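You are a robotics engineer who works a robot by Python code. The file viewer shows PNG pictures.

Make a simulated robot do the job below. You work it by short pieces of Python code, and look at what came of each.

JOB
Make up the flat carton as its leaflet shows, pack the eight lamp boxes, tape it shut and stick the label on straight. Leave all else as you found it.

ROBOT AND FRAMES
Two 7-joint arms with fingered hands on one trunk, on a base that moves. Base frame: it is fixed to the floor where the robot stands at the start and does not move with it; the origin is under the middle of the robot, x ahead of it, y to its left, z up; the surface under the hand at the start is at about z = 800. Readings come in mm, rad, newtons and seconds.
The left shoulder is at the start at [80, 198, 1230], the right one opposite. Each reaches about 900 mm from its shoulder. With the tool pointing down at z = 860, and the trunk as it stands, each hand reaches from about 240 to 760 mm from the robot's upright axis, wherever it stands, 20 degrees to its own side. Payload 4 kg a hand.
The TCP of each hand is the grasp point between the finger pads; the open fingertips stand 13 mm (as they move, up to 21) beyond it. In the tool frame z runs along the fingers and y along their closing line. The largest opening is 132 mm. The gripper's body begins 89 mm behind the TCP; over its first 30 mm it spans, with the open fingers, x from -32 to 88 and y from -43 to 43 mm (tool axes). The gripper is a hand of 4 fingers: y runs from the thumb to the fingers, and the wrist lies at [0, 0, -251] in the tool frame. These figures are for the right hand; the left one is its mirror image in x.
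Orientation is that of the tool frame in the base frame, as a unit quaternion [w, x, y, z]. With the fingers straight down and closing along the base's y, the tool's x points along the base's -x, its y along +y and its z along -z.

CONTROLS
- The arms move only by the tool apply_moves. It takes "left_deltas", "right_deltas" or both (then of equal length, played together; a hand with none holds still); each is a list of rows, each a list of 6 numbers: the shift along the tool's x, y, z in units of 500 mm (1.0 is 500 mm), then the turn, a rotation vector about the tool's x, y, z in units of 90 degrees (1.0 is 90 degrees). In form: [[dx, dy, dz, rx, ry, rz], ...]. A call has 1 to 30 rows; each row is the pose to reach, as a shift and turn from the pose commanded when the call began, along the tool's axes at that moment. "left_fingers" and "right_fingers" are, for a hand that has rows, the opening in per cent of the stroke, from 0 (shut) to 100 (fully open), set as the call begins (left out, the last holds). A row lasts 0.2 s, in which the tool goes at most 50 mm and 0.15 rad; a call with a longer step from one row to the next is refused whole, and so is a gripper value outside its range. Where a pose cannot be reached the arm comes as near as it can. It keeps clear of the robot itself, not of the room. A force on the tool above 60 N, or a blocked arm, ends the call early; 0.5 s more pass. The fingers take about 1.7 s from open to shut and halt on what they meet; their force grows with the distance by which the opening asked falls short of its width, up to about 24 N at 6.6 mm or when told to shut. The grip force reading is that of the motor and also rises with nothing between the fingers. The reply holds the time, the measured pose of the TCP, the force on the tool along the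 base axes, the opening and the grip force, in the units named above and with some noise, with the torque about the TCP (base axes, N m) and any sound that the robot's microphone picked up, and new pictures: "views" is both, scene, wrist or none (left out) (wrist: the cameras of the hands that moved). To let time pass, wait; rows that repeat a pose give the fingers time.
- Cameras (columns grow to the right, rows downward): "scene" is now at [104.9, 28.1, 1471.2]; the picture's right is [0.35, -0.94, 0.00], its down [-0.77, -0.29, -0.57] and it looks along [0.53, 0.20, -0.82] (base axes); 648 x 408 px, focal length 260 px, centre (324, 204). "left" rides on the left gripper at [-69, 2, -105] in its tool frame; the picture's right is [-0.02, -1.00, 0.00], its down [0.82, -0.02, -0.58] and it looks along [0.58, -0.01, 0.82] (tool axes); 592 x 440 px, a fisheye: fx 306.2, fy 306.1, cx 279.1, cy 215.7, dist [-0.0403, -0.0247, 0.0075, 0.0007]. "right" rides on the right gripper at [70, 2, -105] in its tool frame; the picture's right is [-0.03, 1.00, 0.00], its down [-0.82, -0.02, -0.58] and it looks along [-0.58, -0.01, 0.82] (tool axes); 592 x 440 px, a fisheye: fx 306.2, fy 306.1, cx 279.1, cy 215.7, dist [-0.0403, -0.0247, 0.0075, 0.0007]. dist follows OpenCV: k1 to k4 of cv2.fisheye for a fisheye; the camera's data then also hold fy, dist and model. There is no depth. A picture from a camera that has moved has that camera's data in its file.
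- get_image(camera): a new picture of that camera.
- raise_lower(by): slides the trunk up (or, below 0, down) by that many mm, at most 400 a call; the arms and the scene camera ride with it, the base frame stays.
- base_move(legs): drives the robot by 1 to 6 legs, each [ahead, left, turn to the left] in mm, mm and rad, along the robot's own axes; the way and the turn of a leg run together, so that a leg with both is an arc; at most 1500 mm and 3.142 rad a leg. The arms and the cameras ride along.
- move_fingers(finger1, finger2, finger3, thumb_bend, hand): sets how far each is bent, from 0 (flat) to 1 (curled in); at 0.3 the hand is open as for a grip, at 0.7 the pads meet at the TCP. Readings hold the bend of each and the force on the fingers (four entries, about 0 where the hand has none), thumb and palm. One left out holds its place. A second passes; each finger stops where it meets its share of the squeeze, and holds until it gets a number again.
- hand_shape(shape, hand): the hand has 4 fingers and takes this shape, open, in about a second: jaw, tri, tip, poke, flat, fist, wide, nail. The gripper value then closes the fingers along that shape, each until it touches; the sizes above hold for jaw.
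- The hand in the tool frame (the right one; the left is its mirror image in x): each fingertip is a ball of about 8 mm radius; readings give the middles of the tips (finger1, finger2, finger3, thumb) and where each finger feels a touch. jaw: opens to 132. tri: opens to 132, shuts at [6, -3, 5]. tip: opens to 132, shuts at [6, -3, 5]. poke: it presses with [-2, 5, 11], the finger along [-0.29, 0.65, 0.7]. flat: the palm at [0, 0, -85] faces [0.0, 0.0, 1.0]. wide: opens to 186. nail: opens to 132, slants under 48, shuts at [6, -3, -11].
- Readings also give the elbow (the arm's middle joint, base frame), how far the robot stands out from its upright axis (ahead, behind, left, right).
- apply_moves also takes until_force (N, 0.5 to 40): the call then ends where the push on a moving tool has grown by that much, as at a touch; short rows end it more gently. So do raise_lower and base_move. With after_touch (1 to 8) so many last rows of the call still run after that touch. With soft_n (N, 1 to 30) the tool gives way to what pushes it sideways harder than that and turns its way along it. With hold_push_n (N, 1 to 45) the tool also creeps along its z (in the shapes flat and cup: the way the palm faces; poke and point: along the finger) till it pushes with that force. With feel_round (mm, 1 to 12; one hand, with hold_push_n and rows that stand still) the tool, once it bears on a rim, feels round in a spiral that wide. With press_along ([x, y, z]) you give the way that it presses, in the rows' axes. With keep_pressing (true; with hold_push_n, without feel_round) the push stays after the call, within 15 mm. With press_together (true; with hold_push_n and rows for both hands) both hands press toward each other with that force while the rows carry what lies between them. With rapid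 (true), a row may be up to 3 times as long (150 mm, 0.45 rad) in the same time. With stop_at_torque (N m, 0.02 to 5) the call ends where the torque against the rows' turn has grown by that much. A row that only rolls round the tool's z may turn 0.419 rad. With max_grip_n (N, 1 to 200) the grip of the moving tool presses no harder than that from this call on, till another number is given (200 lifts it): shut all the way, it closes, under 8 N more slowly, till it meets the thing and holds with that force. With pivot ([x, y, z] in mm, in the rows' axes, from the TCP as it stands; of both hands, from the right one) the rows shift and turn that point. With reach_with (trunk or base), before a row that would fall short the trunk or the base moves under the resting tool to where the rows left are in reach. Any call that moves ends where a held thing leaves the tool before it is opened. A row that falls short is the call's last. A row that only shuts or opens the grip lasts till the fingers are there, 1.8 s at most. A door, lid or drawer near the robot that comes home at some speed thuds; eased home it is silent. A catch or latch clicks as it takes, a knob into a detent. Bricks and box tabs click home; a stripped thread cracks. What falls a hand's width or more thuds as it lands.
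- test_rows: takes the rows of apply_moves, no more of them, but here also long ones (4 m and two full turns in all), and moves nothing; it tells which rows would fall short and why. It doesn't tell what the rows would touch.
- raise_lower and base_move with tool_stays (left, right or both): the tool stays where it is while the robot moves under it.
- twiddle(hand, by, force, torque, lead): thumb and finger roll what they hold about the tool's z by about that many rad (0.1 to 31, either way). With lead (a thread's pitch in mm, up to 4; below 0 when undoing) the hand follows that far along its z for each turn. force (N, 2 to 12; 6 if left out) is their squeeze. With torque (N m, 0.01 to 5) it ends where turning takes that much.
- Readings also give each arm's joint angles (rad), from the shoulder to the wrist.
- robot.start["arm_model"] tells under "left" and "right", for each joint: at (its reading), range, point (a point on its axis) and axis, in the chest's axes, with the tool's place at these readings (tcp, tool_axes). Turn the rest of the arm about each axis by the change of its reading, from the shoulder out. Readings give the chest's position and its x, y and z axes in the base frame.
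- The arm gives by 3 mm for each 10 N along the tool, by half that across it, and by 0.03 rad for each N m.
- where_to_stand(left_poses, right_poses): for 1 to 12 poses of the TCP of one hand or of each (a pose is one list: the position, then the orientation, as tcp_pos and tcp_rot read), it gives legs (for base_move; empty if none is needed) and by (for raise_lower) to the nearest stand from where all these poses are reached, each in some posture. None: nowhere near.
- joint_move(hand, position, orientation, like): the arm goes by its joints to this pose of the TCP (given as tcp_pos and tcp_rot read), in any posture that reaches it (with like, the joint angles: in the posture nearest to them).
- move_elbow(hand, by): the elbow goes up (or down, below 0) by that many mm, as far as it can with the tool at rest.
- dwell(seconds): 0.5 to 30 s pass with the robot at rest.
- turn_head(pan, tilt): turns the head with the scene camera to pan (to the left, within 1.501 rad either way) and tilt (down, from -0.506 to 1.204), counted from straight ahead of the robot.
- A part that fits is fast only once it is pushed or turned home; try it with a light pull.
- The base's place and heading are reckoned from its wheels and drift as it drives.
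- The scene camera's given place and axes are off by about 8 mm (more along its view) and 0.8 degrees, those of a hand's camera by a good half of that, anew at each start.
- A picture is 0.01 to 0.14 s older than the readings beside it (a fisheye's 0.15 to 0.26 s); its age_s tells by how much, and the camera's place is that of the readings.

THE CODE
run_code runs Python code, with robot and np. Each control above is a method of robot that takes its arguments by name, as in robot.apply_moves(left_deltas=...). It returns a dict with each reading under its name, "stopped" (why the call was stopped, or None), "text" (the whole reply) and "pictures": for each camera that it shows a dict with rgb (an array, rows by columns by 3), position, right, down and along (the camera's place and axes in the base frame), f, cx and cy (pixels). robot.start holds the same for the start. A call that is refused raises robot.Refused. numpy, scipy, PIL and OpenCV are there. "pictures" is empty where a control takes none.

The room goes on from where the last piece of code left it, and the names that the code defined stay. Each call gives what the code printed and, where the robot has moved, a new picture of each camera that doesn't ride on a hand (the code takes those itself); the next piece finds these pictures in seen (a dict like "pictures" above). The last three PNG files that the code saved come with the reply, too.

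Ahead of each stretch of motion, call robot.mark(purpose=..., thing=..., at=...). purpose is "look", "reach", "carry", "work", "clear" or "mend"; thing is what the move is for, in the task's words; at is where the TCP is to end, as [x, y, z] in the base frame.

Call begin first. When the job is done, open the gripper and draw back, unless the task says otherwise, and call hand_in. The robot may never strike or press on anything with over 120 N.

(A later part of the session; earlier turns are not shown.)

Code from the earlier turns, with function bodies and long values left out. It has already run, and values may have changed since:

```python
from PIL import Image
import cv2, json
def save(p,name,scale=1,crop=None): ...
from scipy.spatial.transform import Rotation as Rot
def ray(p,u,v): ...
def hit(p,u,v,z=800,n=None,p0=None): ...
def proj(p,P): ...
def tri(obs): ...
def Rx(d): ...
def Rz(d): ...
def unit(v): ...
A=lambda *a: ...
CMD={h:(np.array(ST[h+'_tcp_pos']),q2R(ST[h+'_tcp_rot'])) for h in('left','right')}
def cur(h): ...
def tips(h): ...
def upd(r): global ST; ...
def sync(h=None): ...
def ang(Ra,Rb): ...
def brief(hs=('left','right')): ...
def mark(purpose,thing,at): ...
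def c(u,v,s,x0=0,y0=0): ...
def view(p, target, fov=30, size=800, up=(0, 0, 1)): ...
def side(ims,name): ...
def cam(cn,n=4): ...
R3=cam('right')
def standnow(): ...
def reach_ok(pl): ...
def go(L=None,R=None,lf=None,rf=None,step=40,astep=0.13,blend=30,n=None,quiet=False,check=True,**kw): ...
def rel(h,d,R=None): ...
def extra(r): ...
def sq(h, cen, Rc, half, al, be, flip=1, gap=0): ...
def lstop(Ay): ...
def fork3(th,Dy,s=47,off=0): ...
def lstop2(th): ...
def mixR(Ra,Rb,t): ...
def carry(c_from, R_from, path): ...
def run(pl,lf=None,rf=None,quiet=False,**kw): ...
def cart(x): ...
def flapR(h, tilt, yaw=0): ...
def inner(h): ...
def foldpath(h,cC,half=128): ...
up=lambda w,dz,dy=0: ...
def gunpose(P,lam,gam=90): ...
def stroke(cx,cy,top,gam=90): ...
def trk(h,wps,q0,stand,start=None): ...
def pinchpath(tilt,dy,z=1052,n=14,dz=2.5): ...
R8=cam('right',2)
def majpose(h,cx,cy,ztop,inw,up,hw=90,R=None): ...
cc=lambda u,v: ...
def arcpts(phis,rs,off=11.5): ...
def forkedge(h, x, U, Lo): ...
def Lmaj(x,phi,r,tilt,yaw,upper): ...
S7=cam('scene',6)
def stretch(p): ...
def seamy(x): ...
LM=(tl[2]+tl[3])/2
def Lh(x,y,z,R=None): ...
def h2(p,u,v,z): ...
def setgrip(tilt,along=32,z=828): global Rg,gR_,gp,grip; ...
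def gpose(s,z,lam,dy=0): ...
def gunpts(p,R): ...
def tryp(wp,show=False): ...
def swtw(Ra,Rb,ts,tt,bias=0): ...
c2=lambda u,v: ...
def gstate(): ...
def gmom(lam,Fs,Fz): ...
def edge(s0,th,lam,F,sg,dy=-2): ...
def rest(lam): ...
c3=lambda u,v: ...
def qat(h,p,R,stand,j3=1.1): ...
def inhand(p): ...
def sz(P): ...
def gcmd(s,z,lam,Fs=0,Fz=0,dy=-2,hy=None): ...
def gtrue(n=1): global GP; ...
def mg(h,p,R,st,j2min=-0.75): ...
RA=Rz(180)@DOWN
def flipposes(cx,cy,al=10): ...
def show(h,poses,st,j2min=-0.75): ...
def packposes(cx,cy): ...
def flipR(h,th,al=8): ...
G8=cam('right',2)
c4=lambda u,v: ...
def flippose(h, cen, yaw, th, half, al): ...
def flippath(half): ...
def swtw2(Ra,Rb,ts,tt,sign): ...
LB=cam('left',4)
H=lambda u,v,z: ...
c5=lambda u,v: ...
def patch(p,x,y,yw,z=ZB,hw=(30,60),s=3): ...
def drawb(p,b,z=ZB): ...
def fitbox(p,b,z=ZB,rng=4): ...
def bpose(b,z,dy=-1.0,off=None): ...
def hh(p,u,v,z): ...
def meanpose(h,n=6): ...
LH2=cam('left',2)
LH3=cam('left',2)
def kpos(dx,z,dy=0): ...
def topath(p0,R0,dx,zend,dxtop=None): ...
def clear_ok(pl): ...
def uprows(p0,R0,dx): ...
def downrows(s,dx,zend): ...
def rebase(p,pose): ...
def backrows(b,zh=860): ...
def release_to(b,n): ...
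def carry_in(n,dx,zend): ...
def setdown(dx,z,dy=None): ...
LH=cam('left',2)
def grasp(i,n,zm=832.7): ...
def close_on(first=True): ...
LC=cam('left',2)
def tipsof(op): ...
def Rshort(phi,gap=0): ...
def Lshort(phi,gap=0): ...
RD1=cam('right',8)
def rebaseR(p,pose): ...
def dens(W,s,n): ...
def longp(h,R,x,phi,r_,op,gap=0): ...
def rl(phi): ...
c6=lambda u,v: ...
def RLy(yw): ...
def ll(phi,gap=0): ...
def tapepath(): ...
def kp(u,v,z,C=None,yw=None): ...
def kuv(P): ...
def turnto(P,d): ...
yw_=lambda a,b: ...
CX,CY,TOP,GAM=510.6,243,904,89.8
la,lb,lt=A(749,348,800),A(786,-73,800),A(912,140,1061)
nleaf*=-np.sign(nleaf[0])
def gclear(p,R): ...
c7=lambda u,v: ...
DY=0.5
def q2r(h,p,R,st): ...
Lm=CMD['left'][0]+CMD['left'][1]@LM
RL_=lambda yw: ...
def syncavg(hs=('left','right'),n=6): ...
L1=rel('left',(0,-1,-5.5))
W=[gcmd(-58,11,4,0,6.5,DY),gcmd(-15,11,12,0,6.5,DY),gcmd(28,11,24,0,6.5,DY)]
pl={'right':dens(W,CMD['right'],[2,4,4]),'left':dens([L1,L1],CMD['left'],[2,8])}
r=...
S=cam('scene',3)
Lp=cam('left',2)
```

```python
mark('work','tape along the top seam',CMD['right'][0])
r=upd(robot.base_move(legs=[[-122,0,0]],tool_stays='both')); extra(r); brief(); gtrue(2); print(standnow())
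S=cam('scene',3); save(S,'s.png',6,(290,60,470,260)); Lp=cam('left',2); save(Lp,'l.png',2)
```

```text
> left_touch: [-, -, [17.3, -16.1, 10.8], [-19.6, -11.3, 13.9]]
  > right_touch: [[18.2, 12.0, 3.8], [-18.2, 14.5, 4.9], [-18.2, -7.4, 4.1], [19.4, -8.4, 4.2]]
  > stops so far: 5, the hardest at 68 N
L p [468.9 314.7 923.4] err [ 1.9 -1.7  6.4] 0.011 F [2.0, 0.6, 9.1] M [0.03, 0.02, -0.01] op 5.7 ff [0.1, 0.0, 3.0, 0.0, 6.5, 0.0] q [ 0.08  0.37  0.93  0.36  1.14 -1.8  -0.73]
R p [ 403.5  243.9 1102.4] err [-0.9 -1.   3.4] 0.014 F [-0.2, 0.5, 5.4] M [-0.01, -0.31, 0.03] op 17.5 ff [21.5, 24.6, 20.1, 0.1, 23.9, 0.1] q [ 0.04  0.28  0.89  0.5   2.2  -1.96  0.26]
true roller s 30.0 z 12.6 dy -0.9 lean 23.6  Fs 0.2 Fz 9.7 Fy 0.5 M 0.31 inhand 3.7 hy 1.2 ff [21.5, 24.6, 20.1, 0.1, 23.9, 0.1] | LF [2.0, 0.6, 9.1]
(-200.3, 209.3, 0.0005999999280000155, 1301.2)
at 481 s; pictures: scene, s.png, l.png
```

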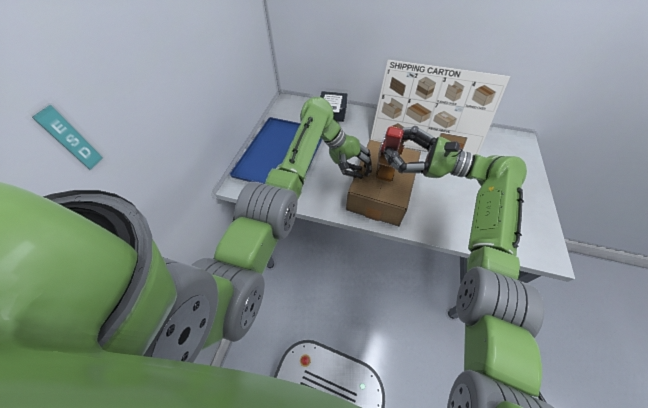

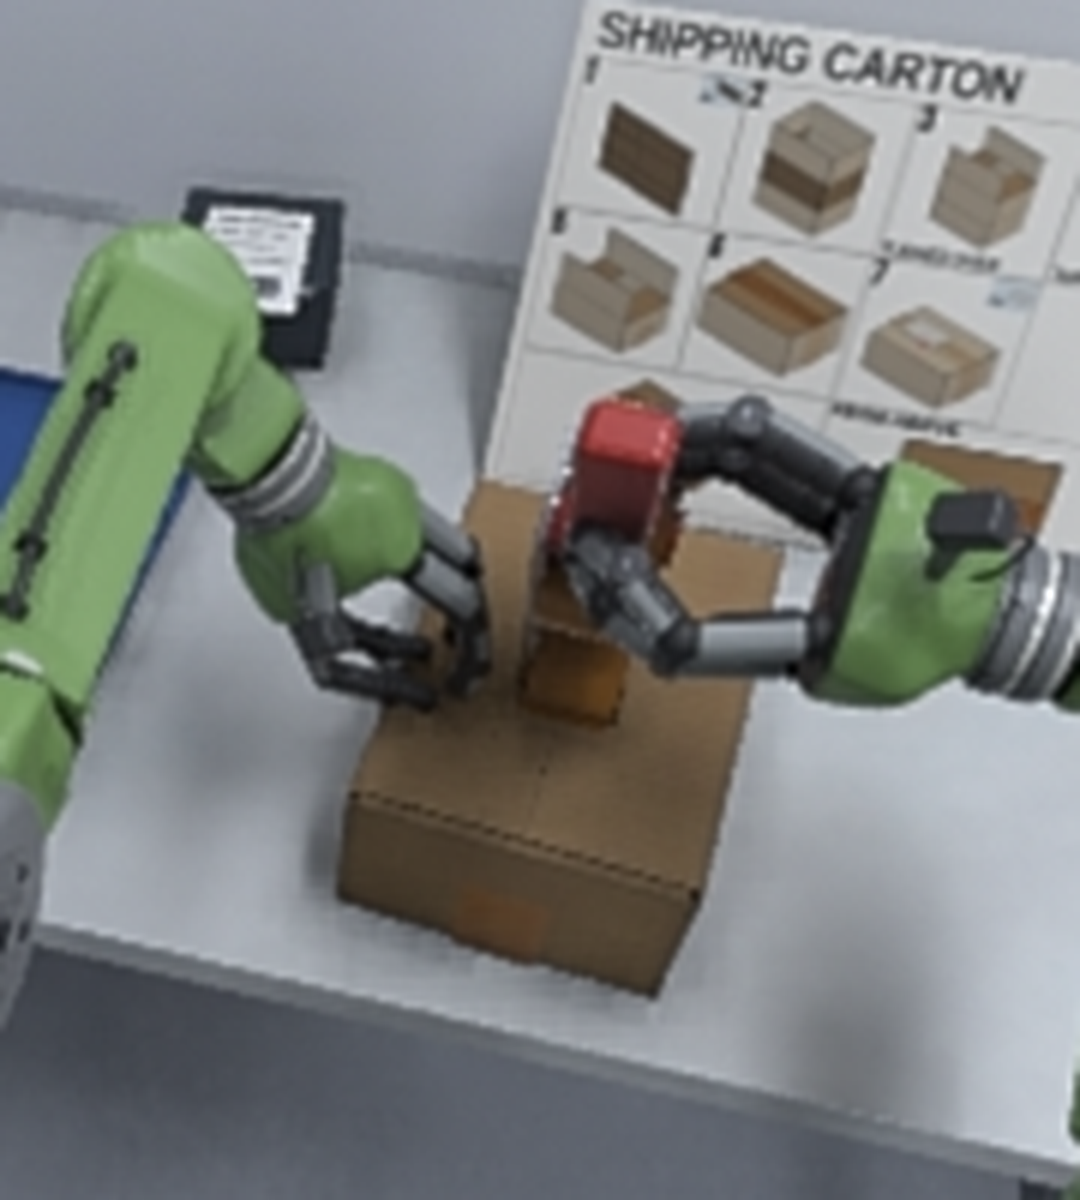

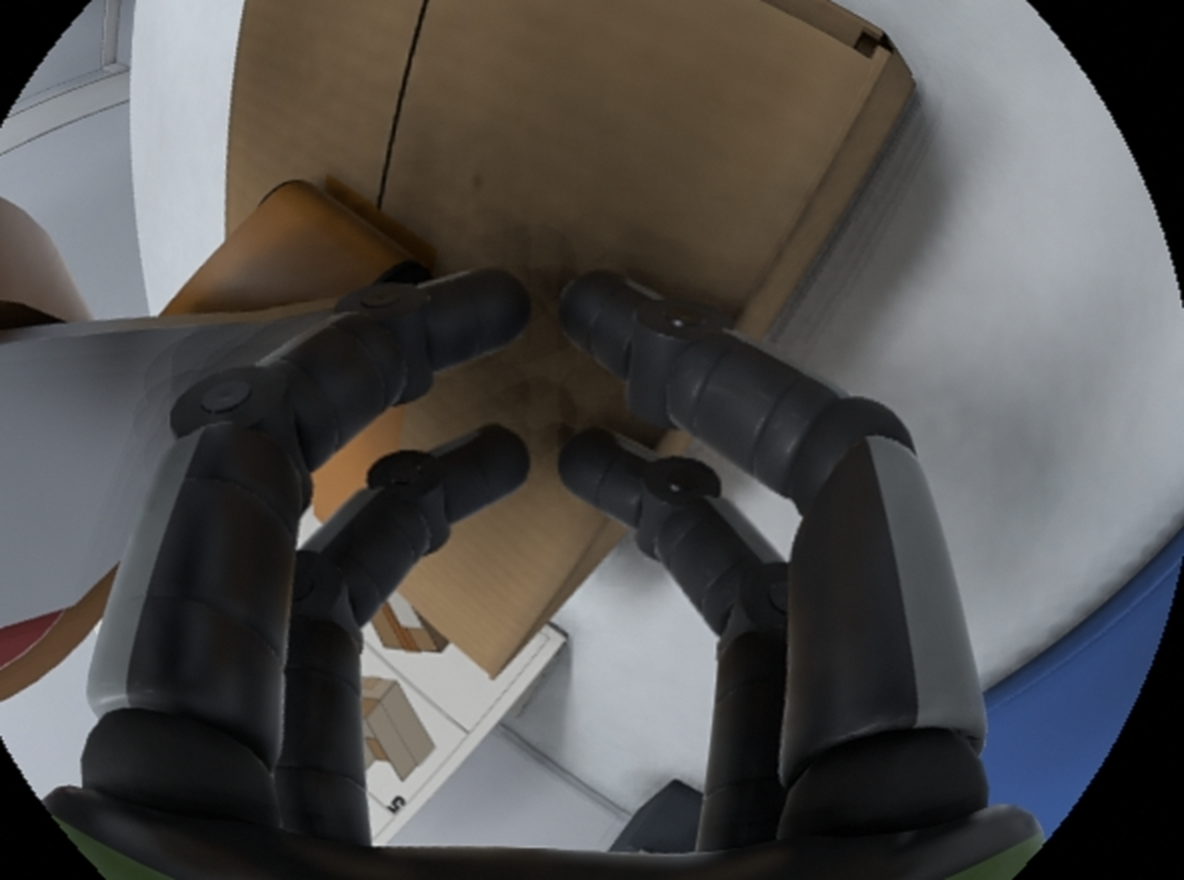

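```python
def rollerx(p,uvs,zc=916,r_=12.3,side=-1):
    out=[]
    for uv in uvs:
        d=ray(p,*c(*uv,2)); o=p['position']; d2=unit(A(d[0],0,d[2])); n2=A(-d2[2],0,d2[0]); n2*=np.sign(n2[0])
        # axis lies r_ from the ray, on the +x side if side<0
        xc=o[0]+(-side*r_-(zc-o[2])*n2[2])/n2[0]; out.append(round(float(xc),1))
    return out
print('roller x',rollerx(Lp,[(310,185),(360,221),(415,264)]),'model',CX-30)
print('near corner',hh(Lp,893,47,903),'seam',hh(Lp,427,0,904),hh(Lp,380,208,904),'tape front',hh(Lp,330,176,904),hh(Lp,435,252,904),'FL',hh(Lp,490,678,904))
sync()
L1=rel('left',(-1,0,-8))
W=[gcmd(33,11.3,25,0,6.5,DY),gcmd(72,11.5,37,0,6.2,DY),gcmd(108,11.5,47,0,6,DY)]
pl={'right':dens(W,CMD['right'],[2,4,4]),'left':dens([L1,L1],CMD['left'],[2,8])}
mark('work','tape along the top seam',W[-1][0])
if reach_ok(pl): r=run(pl)
gtrue(2)
S=cam('scene',3); save(S,'s.png',6,(290,100,470,300)); Lp=cam('left',2); save(Lp,'l.png',2)
```

```text
roller x [481.7, 481.9, 482.8] model 480.6
near corner [381.5459595 335.5048793 903.       ] seam [409.77952254 242.3437754  904.        ] [468.27998213 242.3025589  904.        ] tape front [468.71193455 218.54527884 904.        ] [469.91620714 264.61289413 904.        ] FL [642.01834219 332.90126723 904.        ]
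  > left_touch: [-, -, [18.0, -14.8, 10.8], [-21.5, -10.8, 13.9]]
  > right_touch: [[18.5, 13.1, 4.2], [-18.8, 17.2, 4.6], [-17.9, -6.1, 4.6], [19.2, -9.0, 4.9]]
  > heard: rip, rip
  > stops so far: 5, the hardest at 68 N
R p [ 258.8  247.3 1054.5] err [0.6 1.9 0.2] 0.023 F [0.4, 0.2, 0.6] M [0.0, -0.62, 0.03] op 17.4 ff [20.3, 26.2, 17.7, 0.0, 27.1, 0.1] q [ 0.04 -0.41  1.11  1.03  2.2  -1.95 -0.05]
L p [470.1 313.2 922.2] err [ 2.2 -1.5  6.8] 0.003 F [-2.2, 1.2, 13.4] M [-0.03, 0.21, -0.07] op 5.7 ff [0.1, 0.1, 2.7, 0.0, 10.2, 0.1] q [ 0.08  0.39  0.92  0.36  1.14 -1.79 -0.74]
true roller s 106.0 z 11.9 dy 1.2 lean 47.6  Fs -0.4 Fz 4.9 Fy 0.2 M 0.62 inhand 6.8 hy 1.9 ff [20.3, 26.2, 17.7, 0.0, 27.1, 0.1] | LF [-2.2, 1.2, 13.4]
at 483 s; pictures: scene, s.png, l.png
```

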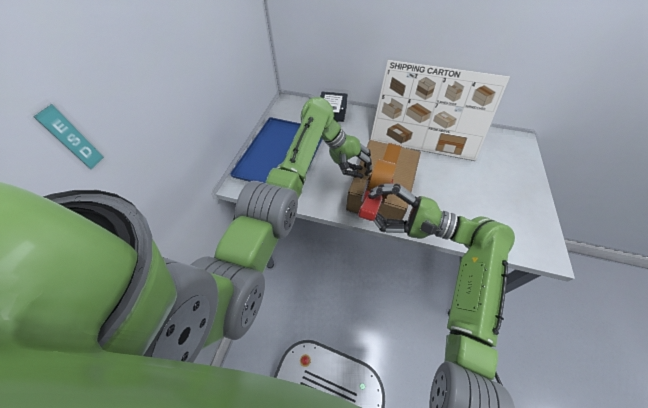

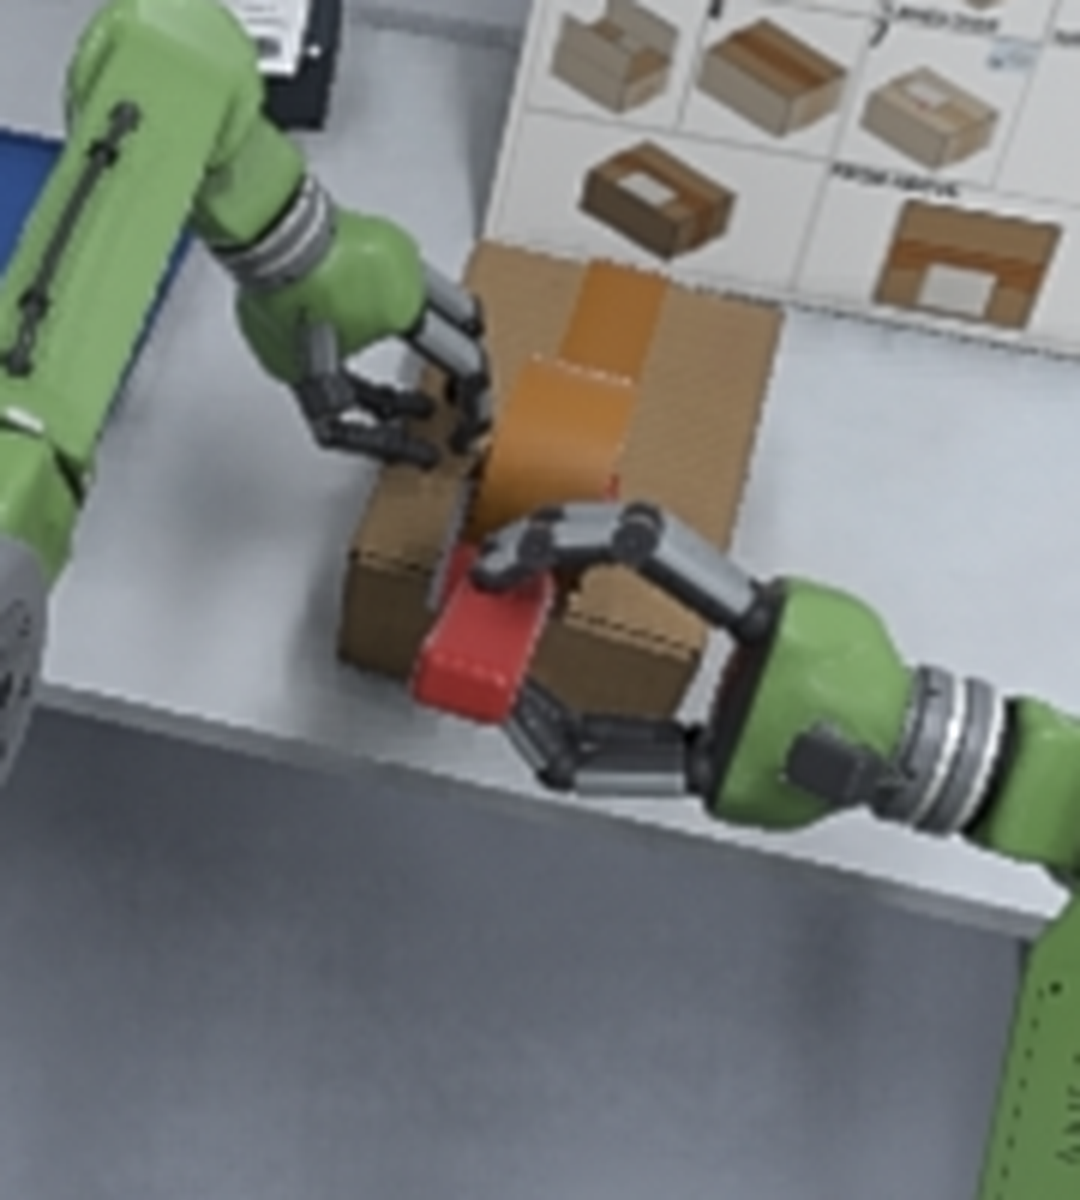

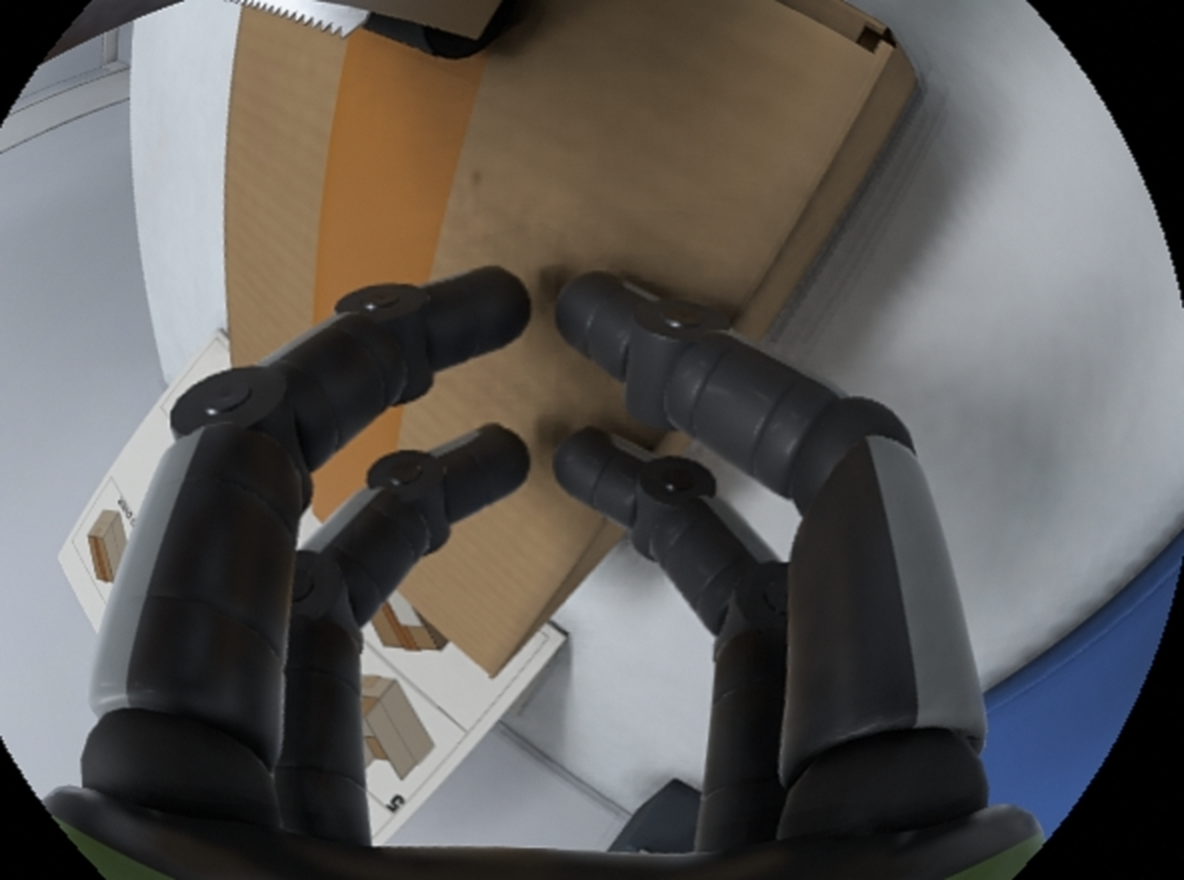

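```python
SN=130.5
W=[gcmd(125,12,47,0,4.5,DY),gcmd(SN+8,12.5,46,0,1.5,DY),gcmd(SN+14,7,46,0,0,DY),gcmd(SN+16,-2,46,0,0,DY),gcmd(SN+13,-9,46,0,0,DY),gcmd(SN+12,-11,45,4,0,DY)]
pl={'right':dens(W,CMD['right'],[2,2,1,1,1,2])}
mark('work','tape down the near wall',W[-1][0])
if reach_ok(pl): r=run(pl)
gtrue(2)
S=cam('scene',3); save(S,'s.png',6,(290,100,470,300)); Lp=cam('left',2); save(Lp,'l.png',2)
```

```text
> left_touch: [-, -, [17.4, -14.9, 11.8], [-20.5, -11.3, 14.0]]
  > right_touch: [[18.6, 14.0, 4.7], [-18.1, 11.4, 4.5], [-19.3, -12.5, 5.0], [19.4, -8.0, 3.9]]
  > heard: rip
  > stops so far: 5, the hardest at 68 N
R p [ 227.3  246.2 1036.7] err [-2.1  0.7 -1.3] 0.018 F [-4.8, -0.5, -3.0] M [-0.03, 0.81, 0.07] op 17.1 ff [25.7, 18.0, 27.7, 0.0, 21.4, 0.0] q [ 0.05 -0.51  1.08  1.13  2.22 -1.97 -0.23]
true roller s 140.0 z -8.4 dy 1.3 lean 46.5  Fs 4.8 Fz 1.3 Fy -0.5 M -0.81 inhand -3.6 hy 2.8 ff [25.7, 18.0, 27.7, 0.0, 21.4, 0.0] | LF [0.4, 1.7, 13.4]
at 485 s; pictures: scene, s.png, l.png
```

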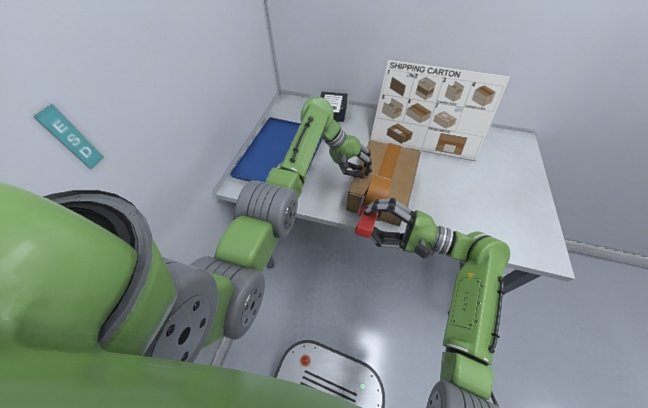

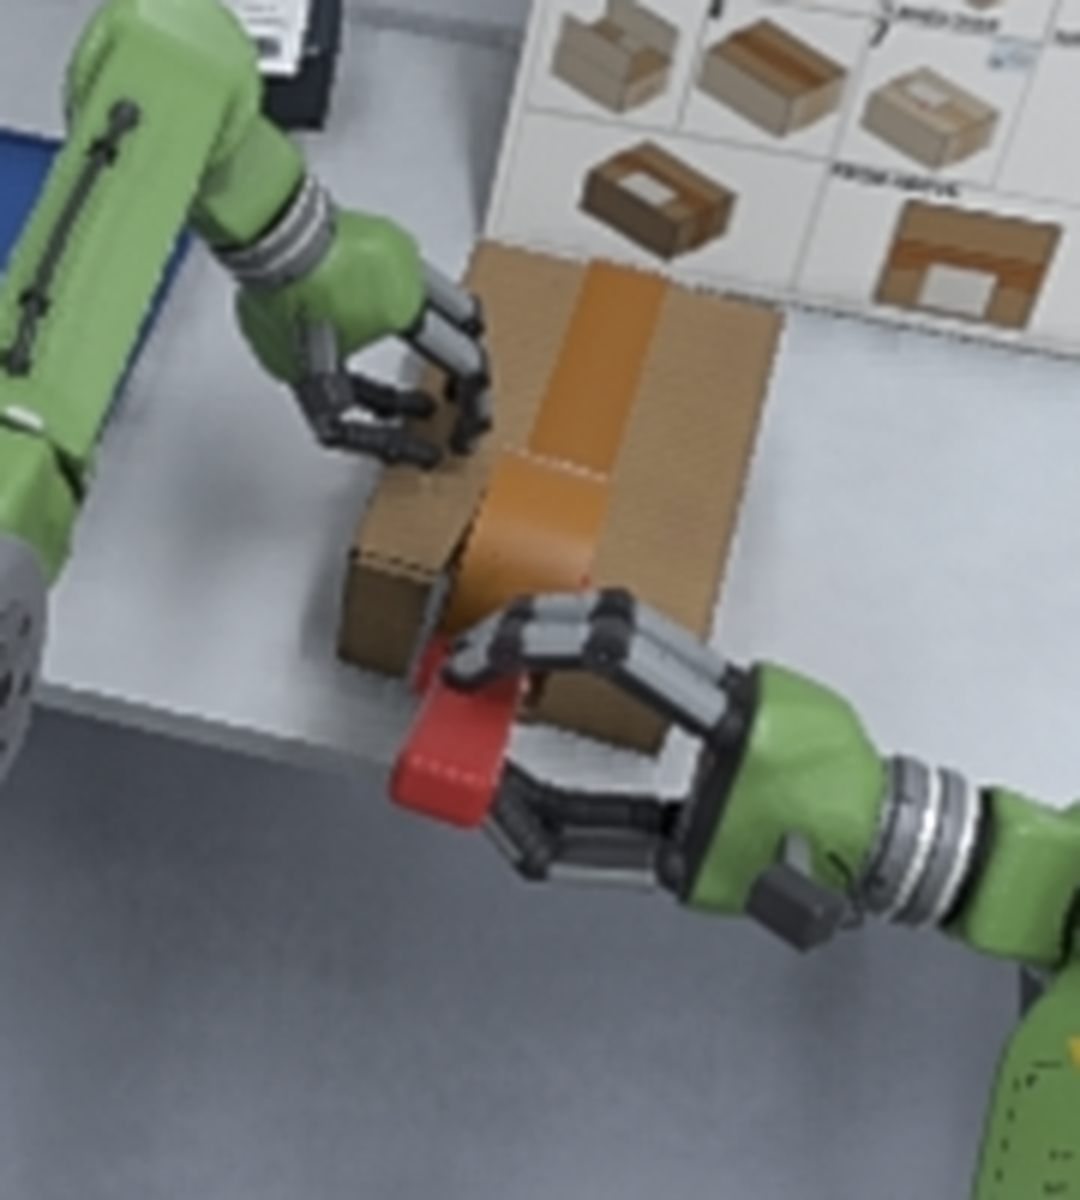

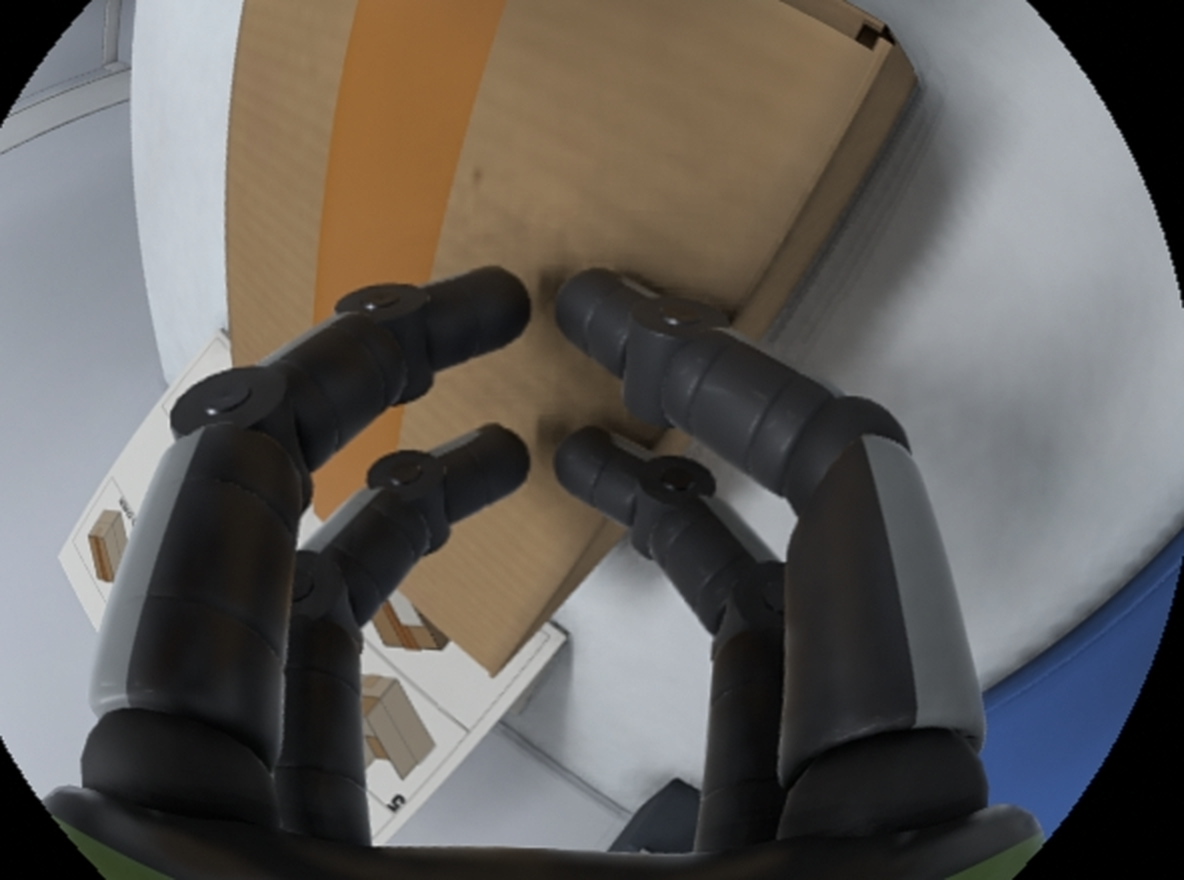

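```python
W=[gcmd(SN+12,-64,45,4,0,DY)]
mark('work','tape down the near wall',W[-1][0])
r=go(R=W,step=12); gtrue(1)
W=[gcmd(SN+12,-64,35,4,0,DY),gcmd(SN+12,-64,26,4,0,DY)]
mark('work','tape (cut it)',W[-1][0])
r=go(R=W,step=12,astep=0.07,blend=3); gtrue(2)
S=cam('scene',3); save(S,'s.png',6,(290,100,470,300))
```

```text
> left_touch: [-, -, [17.5, -14.3, 10.9], [-20.8, -11.3, 14.6]]
  > right_touch: [[18.4, 14.2, 3.7], [-18.0, 10.1, 4.1], [-19.1, -11.6, 5.4], [19.5, -8.8, 3.6]]
  > heard: snap, rip
  > stops so far: 5, the hardest at 68 N
R p [227.9 246.  983.2] err [-1.5  0.5 -1.8] 0.019 F [-5.3, -0.5, -2.1] M [0.01, 0.9, 0.13] op 16.8 ff [26.2, 17.5, 27.4, 0.1, 21.6, 0.0] q [ 0.05 -0.44  0.97  1.04  2.22 -1.97 -0.38]
true roller s 143.2 z -65.7 dy 1.8 lean 45.0  Fs 5.3 Fz 2.2 Fy -0.5 M -0.90 inhand -5.1 hy 2.1 ff [26.2, 17.5, 27.4, 0.1, 21.6, 0.0] | LF [-1.1, 0.9, 13.1]
  > left_touch: [-, -, [17.1, -15.4, 10.9], [-22.3, -11.1, 14.3]]
  > right_touch: [[18.3, 14.9, 3.5], [-18.3, 10.6, 4.7], [-19.2, -12.4, 4.5], [18.8, -7.6, 3.9]]
  > heard: snap
  > stops so far: 5, the hardest at 68 N
R p [ 279.6  245.1 1021.9] err [-4.6 -0.2 -0.6] 0.018 F [-12.0, 0.1, 3.4] M [0.02, 0.97, 0.12] op 16.7 ff [26.2, 16.8, 29.3, 0.0, 22.1, 0.0] q [ 0.04 -0.27  1.01  0.88  2.22 -1.96 -0.  ]
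true roller s 149.0 z -65.8 dy 1.4 lean 25.2  Fs 12.0 Fz 7.7 Fy 0.1 M -0.97 inhand -6.8 hy 0.9 ff [26.2, 16.8, 29.3, 0.0, 22.1, 0.0] | LF [4.6, 0.5, 10.8]
at 488 s; pictures: scene, s.png
```

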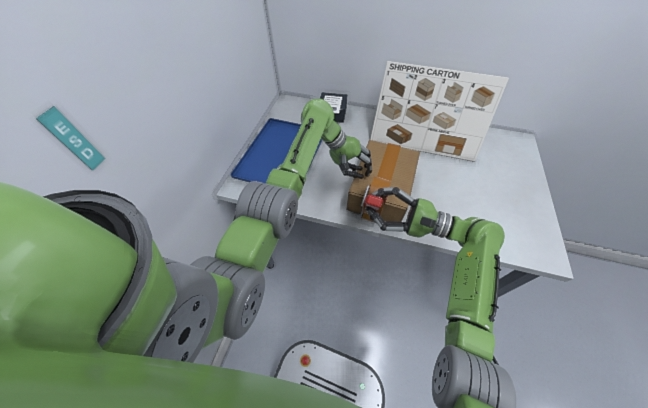

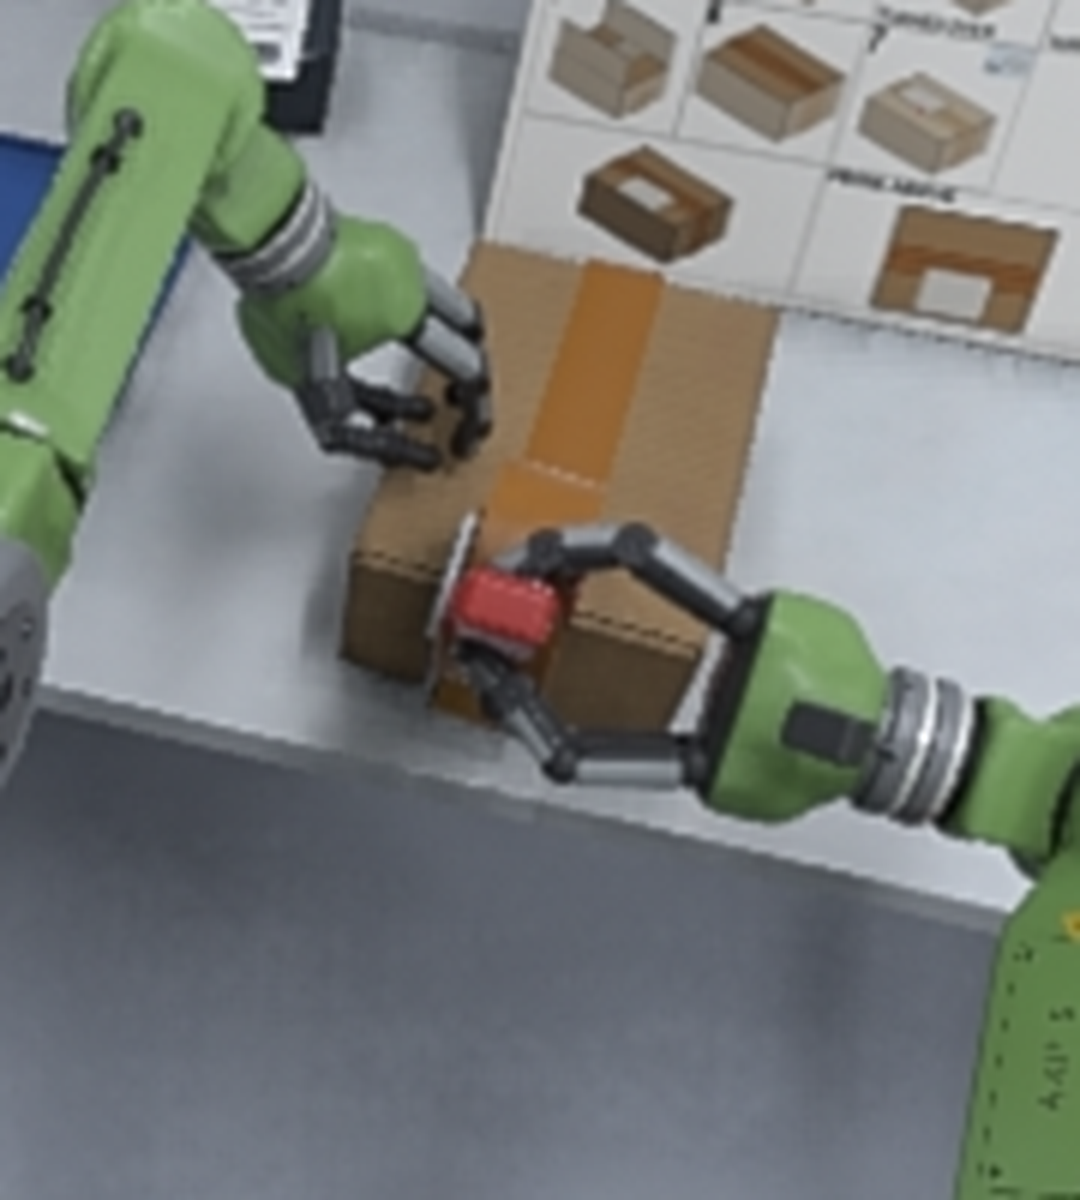

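```python
tg=A(845,555,860)
vs=[stretch(view(p,tg,fov=f,size=600)) for p,f in [(RD1,26),(LB,24),(LH,26)]]
side(vs,'l.png')
vs2=[stretch(view(p,tg,fov=f,size=600)) for p,f in [(LH2,26),(LH3,26),(S7,14)]]
side(vs2,'r.png')
for nm in ['RD1','LB','LH','LH2','LH3','S7','LC','Lf1']:
    p=globals()[nm]; print(nm,p['position'].round(),np.linalg.norm(p['position']-tg).round())
```

```text
RD1 [ 629.  206. 1127.] 490.0
LB [ 416.  582. 1026.] 460.0
LH [612. 735. 957.] 310.0
LH2 [458. 598. 932.] 396.0
LH3 [457. 598. 931.] 397.0
S7 [ 164.  191. 1680.] 1126.0
LC [488. 239. 965.] 488.0
Lf1 [ 517.  232. 1120.] 529.0
at 488 s; pictures: l.png, r.png
```

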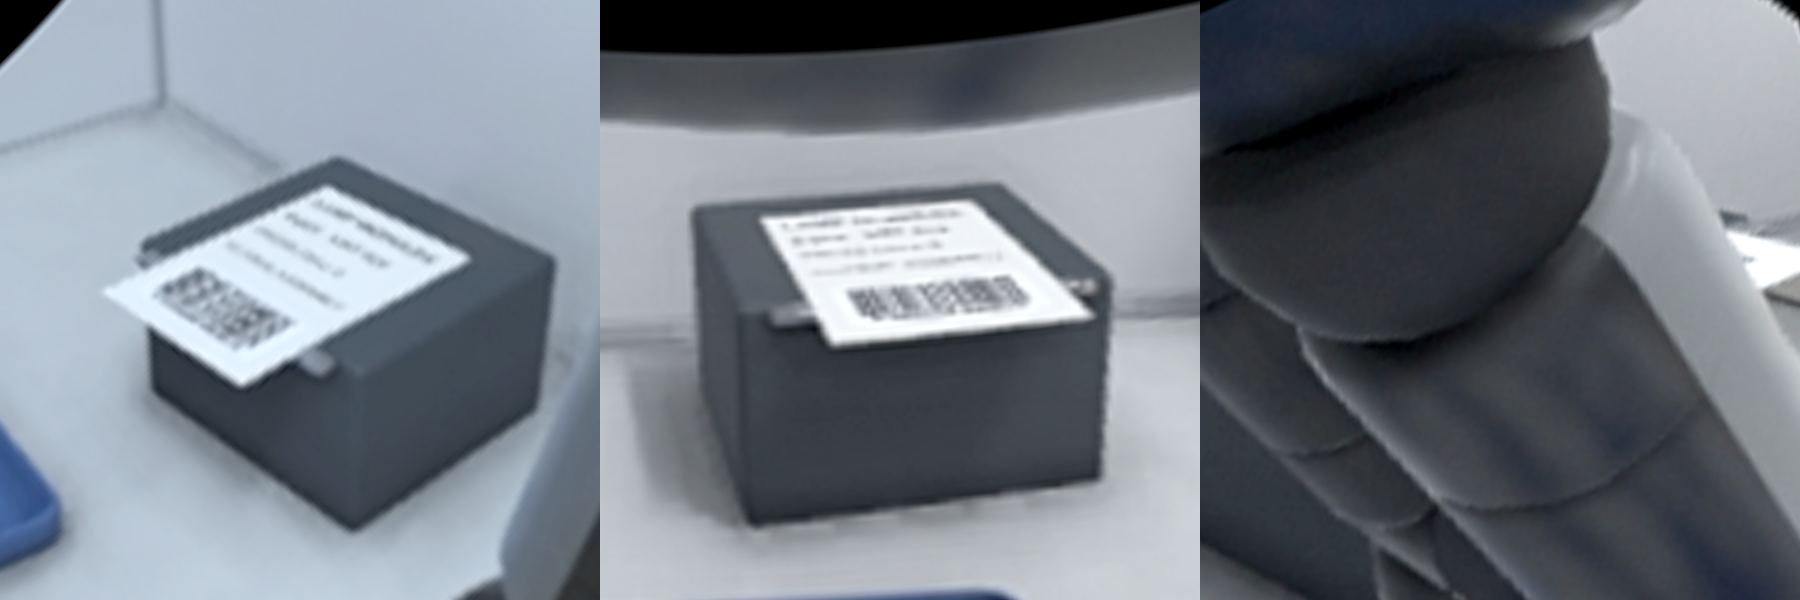

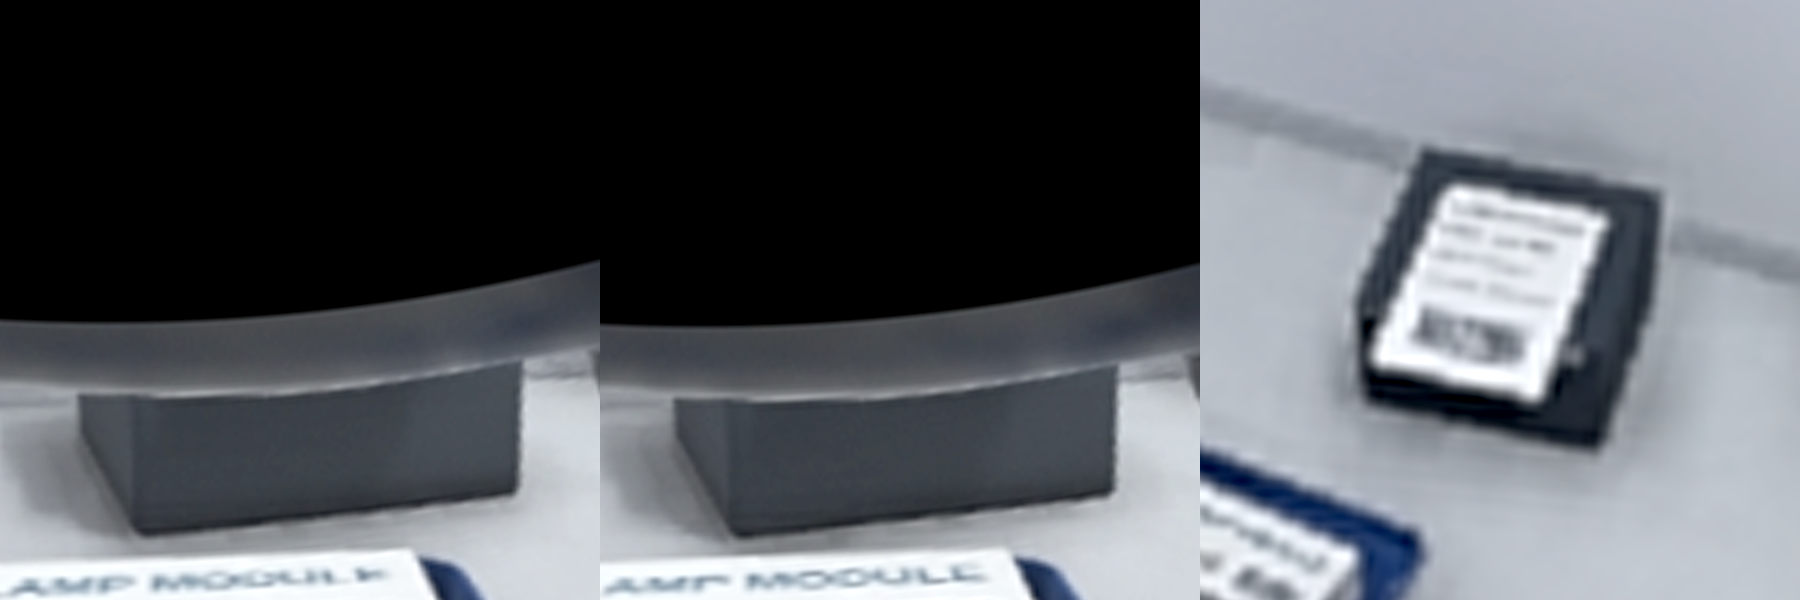

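```python
v1,v2_=vs[0],vs[1]; v3=vs2[2]
LAB={}
for nm,a,b,s_ in [('NL',(103,291),(231,347),(168,360)),('NR',(241,388),(494,321),(345,402)),('FR',(470,259),(373,200),(410,210)),('FL',(327,186),(159,217),(245,181))]:
    LAB[nm],e=tri([(v1,*a),(v2_,*b)]); print(nm,LAB[nm].round(1),e,hit(v3,*s_,z=LAB[nm][2]).round(1))
for nm,a,b in [('box NL top',(143,247),(140,315)),('box NR top',(358,373),(510,278)),('box FR top',(556,262),(398,183)),('box FL top',(338,155),(92,207)),('NLb',(152,391),(152,526)),('NRb',(355,531),(499,477))]:
    print(nm,*[np.round(x,1) for x in tri([(v1,*a),(v2_,*b)])])
print('len',np.linalg.norm(LAB['FL']-LAB['NL']),np.linalg.norm(LAB['FR']-LAB['NR']),'wid',np.linalg.norm(LAB['NL']-LAB['NR']),np.linalg.norm(LAB['FL']-LAB['FR']),'yaw',yw_(LAB['NL'],LAB['FL']),yw_(LAB['NR'],LAB['FR']),yw_(LAB['NR'],LAB['NL'])-90)
# leaflet views
def leafview(p,u0,u1,w0,w1,s=4):
    eu=unit(lb-la); ew=np.cross(nleaf,eu); ew*=np.sign(ew[2])
    U,Wd=np.meshgrid(np.arange(u0,u1,1/s),np.arange(w1,w0,-1/s))
    P=la+U[...,None]*eu+Wd[...,None]*ew; uv=proj(p,P).astype(np.float32)
    return cv2.remap(p['rgb'],uv[...,0],uv[...,1],cv2.INTER_CUBIC)
for nm in ['R1','R2','R3','R4','R5','R6','R7','R8','L2','L3','L4','L5','L6','L7','LC','Lf1','LT1','RD1','G3','G4','G5','G6','G7','G8']:
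    p=globals()[nm]; t=A(795,20,850); uv=proj(p,t); print(nm,np.linalg.norm(p['position']-t).round(),uv.round(),end=' | ')
```

```text
NL [776.1 578.5 873.6] [array([-0.1,  1.6]), array([-0.9, -1.9])] [773.8 583.  873.6]
NR [790.1 502.3 873.5] [array([-0.1,  0.9]), array([-0.5, -0.9])] [789.  502.5 873.5]
FR [901.1 524.9 875.8] [array([ 0. , -0.8]), array([0.3, 0.7])] [907.  529.5 875.8]
FL [887.  601.3 875.6] [array([ 0. , -0.3]), array([0.1, 0.3])] [887.9 607.2 875.6]
box NL top [804.6 604.4 871.3] [[ 0.1 -1.4]
 [ 0.8  1.7]]
box NR top [827.4 490.  872.7] [[-0.1  0.9]
 [-0.5 -0.9]]
box FR top [932.  511.5 872.3] [[ 0.1 -2.5]
 [ 1.   2.2]]
box FL top [908.7 626.3 873.1] [[-0.   0.1]
 [-0.  -0.1]]
NLb [803.3 603.7 801.8] [[-0.1  0.6]
 [-0.4 -0.7]]
NRb [828.  489.8 802.1] [[-0.2  1.1]
 [-0.6 -1. ]]
len 113.16521369833623 113.3352603781955 wid 77.45213155134552 77.77404445299189 yaw 11.643400467211631 11.478950000537399 10.347124469160264
R1 577.0 [310. 324.] | R2 348.0 [148.   9.] | R3 358.0 [255. 234.] | R4 568.0 [373. 268.] | R5 432.0 [303. 287.] | R6 383.0 [340. 351.] | R7 421.0 [173. 340.] | R8 404.0 [436. 296.] | L2 591.0 [523. -96.] | L3 505.0 [482. -66.] | L4 505.0 [483. -66.] | L5 504.0 [483. -68.] | L6 465.0 [698.  23.] | L7 525.0 [192. 186.] | LC 394.0 [ 87. 363.] | Lf1 442.0 [121. 213.] | LT1 524.0 [ 90. -99.] | RD1 373.0 [127. 196.] | G3 381.0 [466. 350.] | G4 462.0 [350. 520.] | G5 369.0 [380. 523.] | G6 364.0 [405. 517.] | G7 671.0 [339. 512.] | G8 370.0 [480. 372.] |
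at 488 s; pictures: none, as the robot has not moved
```

```python
S=cam('scene',6)
ims=[leafview(p,0,430,0,200,3.5) for p in (R8,LC,R3)]
Image.fromarray(np.vstack(ims[:2])).save('l.png'); Image.fromarray(np.vstack([ims[2],leafview(G8,0,430,0,200,3.5)])).save('r.png')
```

```text
at 488 s; pictures: l.png, r.png
```

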